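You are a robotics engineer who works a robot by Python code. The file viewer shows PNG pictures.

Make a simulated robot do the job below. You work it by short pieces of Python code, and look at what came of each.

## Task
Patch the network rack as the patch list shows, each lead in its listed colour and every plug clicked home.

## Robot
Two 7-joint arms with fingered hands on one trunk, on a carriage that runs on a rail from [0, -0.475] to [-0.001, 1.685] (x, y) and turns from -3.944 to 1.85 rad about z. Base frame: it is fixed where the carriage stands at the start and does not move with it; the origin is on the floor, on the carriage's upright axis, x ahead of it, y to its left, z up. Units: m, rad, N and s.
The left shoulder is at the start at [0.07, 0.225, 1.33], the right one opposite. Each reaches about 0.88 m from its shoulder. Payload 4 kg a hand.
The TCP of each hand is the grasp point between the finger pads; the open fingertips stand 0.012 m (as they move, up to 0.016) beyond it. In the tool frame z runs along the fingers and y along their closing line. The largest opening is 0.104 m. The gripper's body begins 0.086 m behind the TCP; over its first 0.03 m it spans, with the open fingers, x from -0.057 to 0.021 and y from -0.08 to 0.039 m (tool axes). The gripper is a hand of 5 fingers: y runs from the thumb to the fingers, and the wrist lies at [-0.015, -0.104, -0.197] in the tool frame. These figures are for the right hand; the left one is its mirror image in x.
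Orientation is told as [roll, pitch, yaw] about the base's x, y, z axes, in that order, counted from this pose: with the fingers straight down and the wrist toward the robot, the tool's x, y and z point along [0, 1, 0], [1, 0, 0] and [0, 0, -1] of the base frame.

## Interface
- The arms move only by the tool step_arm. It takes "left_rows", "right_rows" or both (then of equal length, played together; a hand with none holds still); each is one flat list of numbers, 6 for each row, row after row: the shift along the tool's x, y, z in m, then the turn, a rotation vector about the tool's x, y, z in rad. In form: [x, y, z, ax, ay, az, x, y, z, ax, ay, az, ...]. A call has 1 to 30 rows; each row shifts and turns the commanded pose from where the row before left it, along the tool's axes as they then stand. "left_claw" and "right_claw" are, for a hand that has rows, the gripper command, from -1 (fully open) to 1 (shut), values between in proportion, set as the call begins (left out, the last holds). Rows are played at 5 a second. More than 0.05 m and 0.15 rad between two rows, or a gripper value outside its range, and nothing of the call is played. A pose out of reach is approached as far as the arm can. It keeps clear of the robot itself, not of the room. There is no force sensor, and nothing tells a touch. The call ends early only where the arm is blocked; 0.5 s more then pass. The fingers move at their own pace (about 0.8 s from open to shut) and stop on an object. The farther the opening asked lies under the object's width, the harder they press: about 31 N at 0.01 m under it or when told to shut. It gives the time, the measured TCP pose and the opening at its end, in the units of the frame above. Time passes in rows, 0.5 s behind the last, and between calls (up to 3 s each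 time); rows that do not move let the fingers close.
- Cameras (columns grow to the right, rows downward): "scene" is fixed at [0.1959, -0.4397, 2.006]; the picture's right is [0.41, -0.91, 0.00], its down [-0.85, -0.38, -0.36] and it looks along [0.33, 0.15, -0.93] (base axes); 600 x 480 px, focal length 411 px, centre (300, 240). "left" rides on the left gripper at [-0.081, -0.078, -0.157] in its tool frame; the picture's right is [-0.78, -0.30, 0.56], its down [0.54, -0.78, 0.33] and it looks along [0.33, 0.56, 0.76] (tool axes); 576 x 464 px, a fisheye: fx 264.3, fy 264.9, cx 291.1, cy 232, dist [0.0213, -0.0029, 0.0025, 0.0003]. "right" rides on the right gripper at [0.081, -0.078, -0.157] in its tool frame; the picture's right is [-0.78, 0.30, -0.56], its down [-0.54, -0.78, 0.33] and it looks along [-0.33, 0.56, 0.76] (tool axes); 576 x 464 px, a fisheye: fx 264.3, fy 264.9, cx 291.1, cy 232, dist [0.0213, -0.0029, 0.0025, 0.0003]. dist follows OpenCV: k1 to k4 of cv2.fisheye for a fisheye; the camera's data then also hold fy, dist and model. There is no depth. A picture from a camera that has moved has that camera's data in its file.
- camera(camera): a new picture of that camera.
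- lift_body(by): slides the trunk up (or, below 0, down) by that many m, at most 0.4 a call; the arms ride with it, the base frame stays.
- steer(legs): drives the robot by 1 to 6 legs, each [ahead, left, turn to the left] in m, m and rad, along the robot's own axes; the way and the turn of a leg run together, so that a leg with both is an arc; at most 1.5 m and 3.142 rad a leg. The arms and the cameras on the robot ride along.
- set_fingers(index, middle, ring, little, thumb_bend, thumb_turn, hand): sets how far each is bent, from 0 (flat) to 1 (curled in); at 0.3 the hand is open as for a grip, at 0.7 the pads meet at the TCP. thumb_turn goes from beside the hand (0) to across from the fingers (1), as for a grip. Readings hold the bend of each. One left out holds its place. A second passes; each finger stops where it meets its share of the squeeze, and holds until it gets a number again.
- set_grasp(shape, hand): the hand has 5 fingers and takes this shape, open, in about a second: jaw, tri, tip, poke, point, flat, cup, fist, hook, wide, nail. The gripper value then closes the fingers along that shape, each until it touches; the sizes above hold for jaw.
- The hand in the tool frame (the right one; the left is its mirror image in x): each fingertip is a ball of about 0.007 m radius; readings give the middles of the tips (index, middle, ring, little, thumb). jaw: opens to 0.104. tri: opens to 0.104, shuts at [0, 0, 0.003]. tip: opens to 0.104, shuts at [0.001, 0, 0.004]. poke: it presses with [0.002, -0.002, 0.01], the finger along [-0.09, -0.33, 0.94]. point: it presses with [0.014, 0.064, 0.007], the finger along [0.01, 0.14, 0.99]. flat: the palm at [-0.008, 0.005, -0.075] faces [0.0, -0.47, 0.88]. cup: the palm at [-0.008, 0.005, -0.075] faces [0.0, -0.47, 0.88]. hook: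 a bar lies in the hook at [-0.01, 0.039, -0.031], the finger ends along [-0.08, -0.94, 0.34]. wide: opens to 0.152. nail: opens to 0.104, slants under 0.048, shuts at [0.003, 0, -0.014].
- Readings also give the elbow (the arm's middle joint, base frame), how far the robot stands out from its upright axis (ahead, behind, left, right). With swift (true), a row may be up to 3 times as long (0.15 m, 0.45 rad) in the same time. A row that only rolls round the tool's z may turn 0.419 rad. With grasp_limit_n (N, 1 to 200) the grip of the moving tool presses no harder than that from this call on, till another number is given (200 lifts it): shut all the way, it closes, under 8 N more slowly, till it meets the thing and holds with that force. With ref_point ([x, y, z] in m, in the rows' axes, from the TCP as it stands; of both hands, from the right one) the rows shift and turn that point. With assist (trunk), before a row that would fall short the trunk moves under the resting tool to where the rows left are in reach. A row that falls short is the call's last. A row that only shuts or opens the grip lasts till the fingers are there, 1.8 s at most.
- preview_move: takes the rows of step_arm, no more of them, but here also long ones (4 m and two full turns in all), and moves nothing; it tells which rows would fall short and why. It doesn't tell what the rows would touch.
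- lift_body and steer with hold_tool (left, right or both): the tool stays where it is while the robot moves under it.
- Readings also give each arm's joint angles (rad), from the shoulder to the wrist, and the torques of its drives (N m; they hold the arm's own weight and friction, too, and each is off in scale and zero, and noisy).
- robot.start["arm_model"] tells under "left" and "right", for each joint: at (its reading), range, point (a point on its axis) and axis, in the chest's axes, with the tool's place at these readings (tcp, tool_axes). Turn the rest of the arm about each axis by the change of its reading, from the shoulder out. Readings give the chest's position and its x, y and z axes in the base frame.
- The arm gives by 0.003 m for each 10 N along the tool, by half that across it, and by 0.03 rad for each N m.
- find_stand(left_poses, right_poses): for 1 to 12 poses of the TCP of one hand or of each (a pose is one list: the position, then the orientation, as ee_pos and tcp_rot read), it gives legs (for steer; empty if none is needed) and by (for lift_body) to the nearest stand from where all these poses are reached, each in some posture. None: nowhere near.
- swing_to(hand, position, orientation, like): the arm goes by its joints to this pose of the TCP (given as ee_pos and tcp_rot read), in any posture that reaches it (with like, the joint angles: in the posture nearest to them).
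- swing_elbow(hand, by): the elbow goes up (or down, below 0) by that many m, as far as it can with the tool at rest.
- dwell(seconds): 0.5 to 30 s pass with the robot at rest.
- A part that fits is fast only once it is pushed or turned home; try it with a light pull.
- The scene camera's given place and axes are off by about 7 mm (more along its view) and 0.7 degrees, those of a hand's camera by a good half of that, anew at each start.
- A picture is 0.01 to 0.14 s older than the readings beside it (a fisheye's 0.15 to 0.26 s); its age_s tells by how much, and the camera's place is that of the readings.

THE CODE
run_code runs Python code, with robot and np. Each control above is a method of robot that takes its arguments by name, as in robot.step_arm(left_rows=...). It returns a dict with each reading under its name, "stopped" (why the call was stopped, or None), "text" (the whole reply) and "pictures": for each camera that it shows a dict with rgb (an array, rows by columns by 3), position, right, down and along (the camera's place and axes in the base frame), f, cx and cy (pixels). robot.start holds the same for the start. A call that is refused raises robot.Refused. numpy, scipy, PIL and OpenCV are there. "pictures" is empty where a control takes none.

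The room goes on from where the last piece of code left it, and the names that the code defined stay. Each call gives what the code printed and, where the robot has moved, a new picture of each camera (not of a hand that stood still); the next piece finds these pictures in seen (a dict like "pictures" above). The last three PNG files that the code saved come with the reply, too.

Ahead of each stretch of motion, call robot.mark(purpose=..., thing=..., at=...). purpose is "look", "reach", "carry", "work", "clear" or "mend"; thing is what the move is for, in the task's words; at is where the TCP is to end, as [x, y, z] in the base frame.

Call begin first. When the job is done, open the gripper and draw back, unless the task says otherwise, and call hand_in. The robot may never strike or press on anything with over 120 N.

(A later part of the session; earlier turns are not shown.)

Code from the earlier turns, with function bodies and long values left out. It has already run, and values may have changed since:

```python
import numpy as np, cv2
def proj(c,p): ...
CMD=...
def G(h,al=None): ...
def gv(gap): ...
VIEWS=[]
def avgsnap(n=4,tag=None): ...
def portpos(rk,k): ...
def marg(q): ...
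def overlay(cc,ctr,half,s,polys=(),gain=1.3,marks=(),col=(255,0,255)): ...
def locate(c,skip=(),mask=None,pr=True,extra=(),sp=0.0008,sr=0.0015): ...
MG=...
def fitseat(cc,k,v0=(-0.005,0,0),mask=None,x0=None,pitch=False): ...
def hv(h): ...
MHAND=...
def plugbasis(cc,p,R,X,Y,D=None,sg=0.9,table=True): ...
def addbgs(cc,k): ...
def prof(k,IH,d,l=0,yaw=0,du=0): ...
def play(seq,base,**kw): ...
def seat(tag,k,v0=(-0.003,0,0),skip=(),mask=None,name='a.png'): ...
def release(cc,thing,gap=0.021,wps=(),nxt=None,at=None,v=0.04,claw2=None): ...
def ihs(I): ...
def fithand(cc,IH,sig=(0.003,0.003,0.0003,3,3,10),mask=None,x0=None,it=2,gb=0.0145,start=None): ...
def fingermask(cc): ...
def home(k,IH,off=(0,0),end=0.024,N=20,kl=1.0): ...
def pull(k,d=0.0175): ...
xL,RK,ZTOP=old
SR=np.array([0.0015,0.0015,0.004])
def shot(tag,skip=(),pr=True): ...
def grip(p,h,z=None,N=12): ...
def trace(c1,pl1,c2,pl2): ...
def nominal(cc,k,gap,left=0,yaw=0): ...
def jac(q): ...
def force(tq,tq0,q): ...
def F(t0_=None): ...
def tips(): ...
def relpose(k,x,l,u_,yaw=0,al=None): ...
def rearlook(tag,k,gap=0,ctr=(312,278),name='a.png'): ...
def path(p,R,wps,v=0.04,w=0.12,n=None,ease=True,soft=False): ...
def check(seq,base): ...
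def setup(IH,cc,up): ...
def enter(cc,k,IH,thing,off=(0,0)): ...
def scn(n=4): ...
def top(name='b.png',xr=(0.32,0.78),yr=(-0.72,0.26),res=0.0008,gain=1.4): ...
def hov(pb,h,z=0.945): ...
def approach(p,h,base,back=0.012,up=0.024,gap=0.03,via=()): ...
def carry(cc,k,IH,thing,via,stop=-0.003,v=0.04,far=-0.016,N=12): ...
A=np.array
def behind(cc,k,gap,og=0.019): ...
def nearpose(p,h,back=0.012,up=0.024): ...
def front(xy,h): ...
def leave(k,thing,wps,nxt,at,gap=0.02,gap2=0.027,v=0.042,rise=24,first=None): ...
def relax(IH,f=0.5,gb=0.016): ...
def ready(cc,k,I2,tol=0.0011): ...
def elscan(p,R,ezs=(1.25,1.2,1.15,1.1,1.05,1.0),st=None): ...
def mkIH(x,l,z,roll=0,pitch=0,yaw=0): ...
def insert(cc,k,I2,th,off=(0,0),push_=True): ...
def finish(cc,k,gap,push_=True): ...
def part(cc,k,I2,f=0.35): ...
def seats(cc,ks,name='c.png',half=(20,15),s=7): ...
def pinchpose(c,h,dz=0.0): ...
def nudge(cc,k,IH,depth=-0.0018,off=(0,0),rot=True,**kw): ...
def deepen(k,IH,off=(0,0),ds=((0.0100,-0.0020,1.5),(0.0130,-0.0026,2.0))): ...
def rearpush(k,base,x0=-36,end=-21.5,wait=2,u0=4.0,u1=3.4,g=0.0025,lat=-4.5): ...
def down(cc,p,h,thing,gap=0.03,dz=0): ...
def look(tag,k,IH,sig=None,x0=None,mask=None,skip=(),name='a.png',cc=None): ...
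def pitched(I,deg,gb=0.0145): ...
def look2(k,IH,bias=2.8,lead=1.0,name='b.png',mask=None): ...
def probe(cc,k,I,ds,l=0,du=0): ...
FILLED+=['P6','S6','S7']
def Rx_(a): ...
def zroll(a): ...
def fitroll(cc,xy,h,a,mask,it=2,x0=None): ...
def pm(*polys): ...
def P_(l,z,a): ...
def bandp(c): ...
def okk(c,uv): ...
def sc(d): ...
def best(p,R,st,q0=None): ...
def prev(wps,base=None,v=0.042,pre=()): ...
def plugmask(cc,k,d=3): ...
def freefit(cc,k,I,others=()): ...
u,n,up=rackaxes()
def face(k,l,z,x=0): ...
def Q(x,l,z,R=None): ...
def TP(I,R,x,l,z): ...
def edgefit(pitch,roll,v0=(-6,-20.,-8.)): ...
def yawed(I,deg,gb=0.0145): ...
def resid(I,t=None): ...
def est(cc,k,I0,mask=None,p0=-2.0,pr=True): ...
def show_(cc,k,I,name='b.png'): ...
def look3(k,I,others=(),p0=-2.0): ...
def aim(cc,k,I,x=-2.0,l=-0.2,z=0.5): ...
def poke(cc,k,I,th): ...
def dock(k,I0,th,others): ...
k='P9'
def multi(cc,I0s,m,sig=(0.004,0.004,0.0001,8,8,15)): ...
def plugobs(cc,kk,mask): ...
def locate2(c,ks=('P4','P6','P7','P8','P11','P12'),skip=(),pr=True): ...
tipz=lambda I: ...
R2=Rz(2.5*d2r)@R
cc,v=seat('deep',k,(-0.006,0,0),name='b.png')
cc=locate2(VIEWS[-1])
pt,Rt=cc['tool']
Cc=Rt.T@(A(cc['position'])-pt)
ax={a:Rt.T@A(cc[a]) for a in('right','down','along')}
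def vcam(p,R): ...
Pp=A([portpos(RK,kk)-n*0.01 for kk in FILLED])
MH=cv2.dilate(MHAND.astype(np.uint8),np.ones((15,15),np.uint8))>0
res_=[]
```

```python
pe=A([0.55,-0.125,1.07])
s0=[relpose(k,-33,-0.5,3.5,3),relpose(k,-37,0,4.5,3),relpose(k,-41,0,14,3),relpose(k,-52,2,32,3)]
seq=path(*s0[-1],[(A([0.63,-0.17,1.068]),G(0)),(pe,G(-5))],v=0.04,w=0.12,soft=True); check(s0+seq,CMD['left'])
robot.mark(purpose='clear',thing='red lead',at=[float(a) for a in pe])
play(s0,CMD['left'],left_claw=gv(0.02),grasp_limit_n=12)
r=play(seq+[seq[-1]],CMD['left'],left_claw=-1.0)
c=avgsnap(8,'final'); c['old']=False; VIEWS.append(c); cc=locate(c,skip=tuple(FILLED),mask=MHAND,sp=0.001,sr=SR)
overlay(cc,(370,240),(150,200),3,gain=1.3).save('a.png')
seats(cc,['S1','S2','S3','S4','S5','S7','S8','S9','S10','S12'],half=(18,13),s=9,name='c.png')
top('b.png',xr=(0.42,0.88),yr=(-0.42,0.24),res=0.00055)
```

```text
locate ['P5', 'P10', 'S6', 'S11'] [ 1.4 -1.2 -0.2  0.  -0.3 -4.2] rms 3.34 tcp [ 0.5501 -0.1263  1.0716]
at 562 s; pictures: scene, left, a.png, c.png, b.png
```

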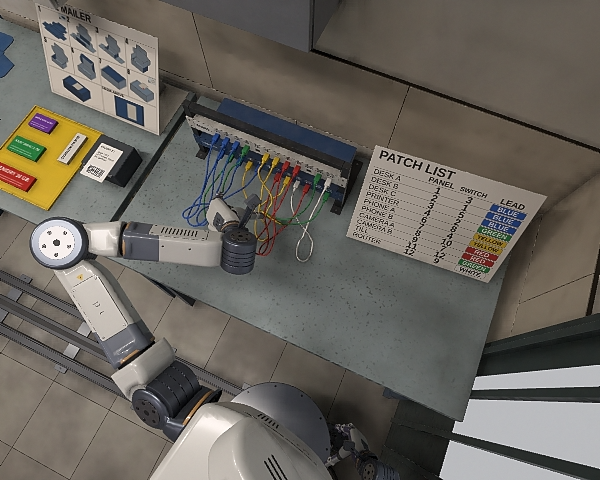

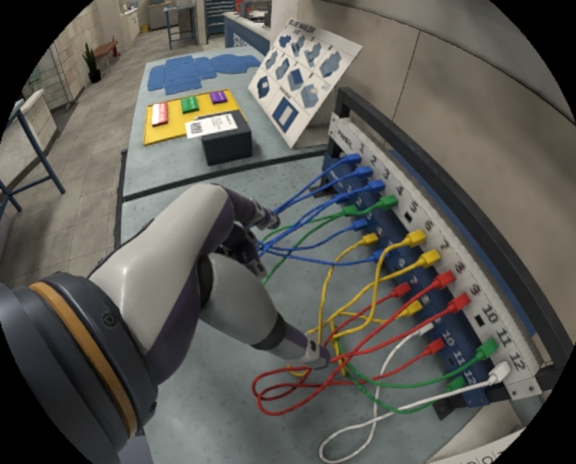

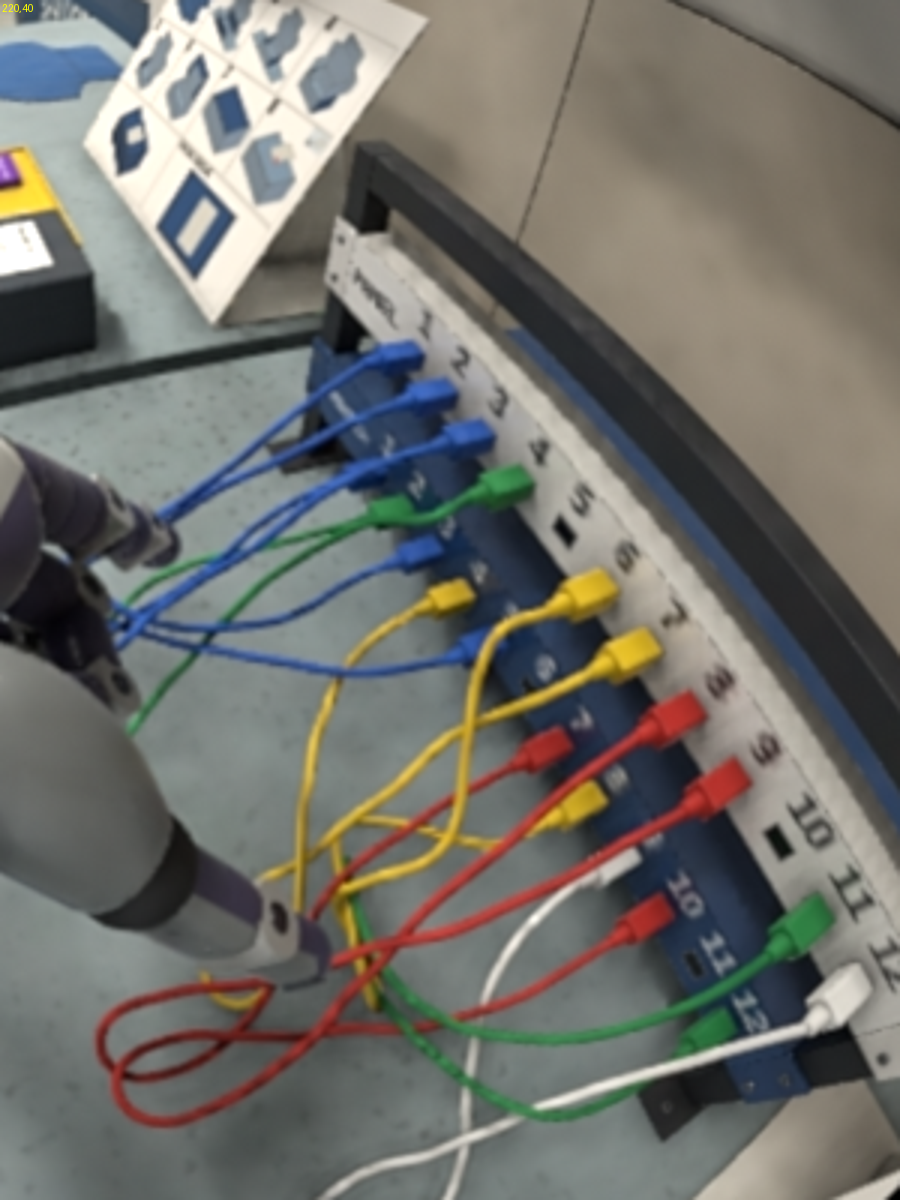

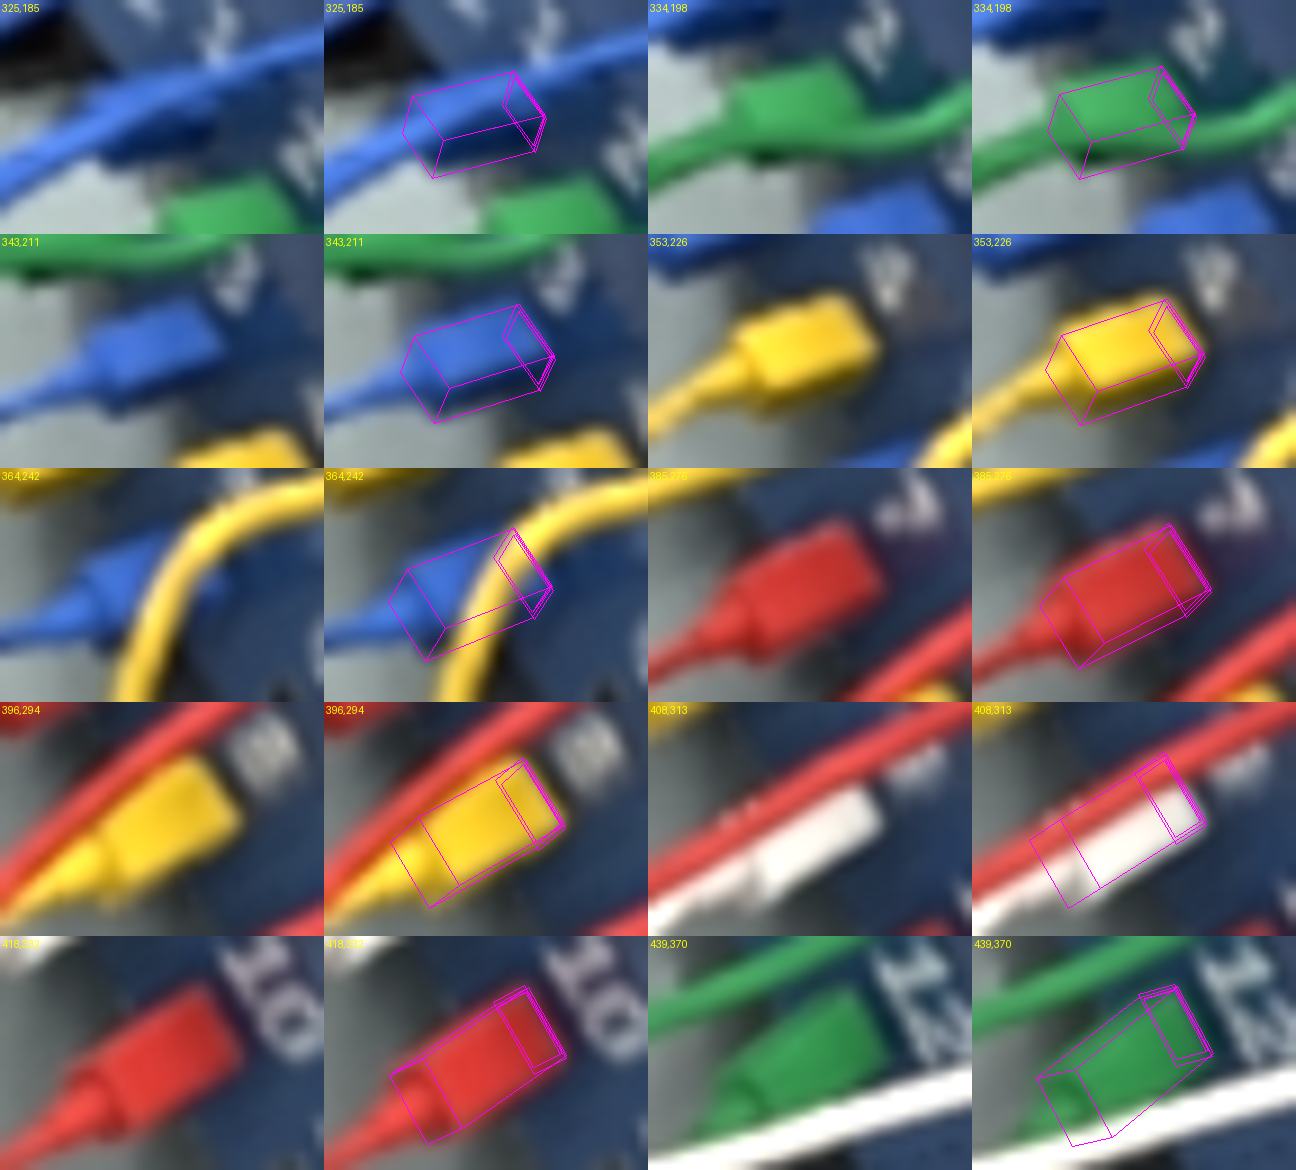

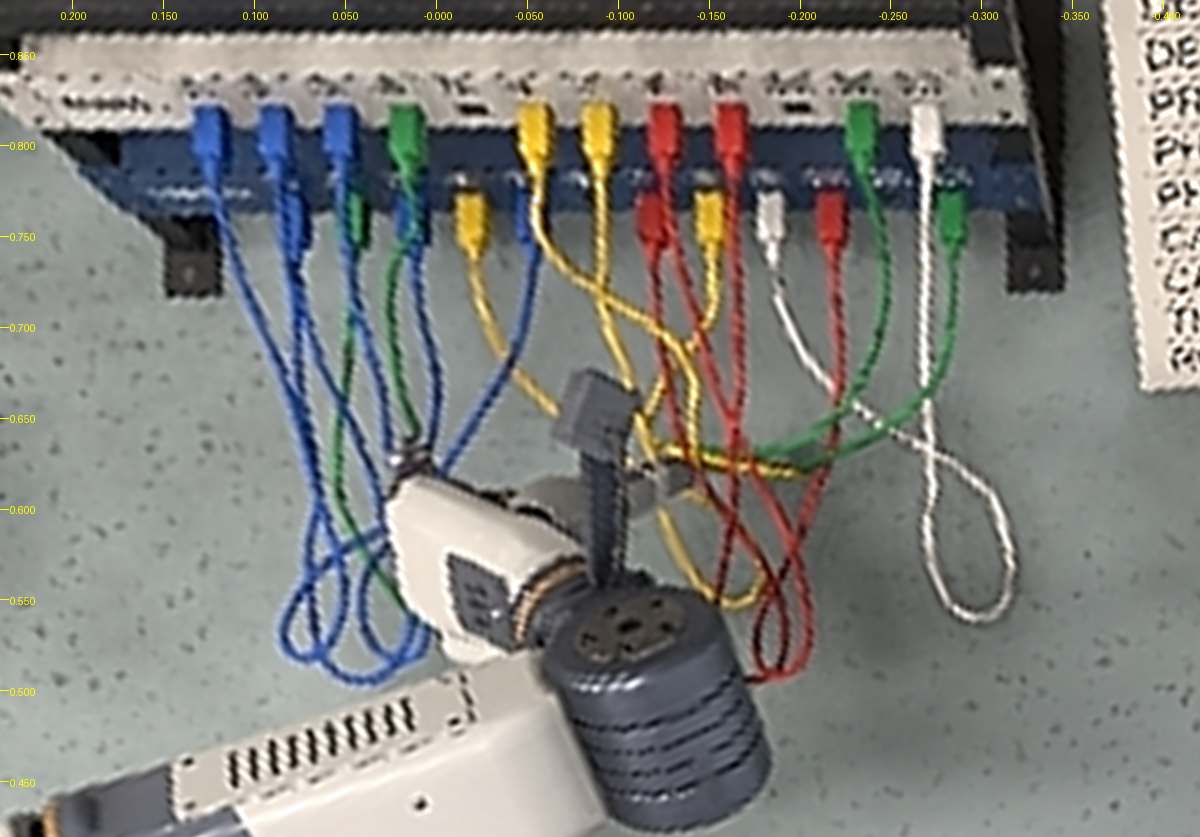

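Request:
hand_in()

```text
Handed in.
```

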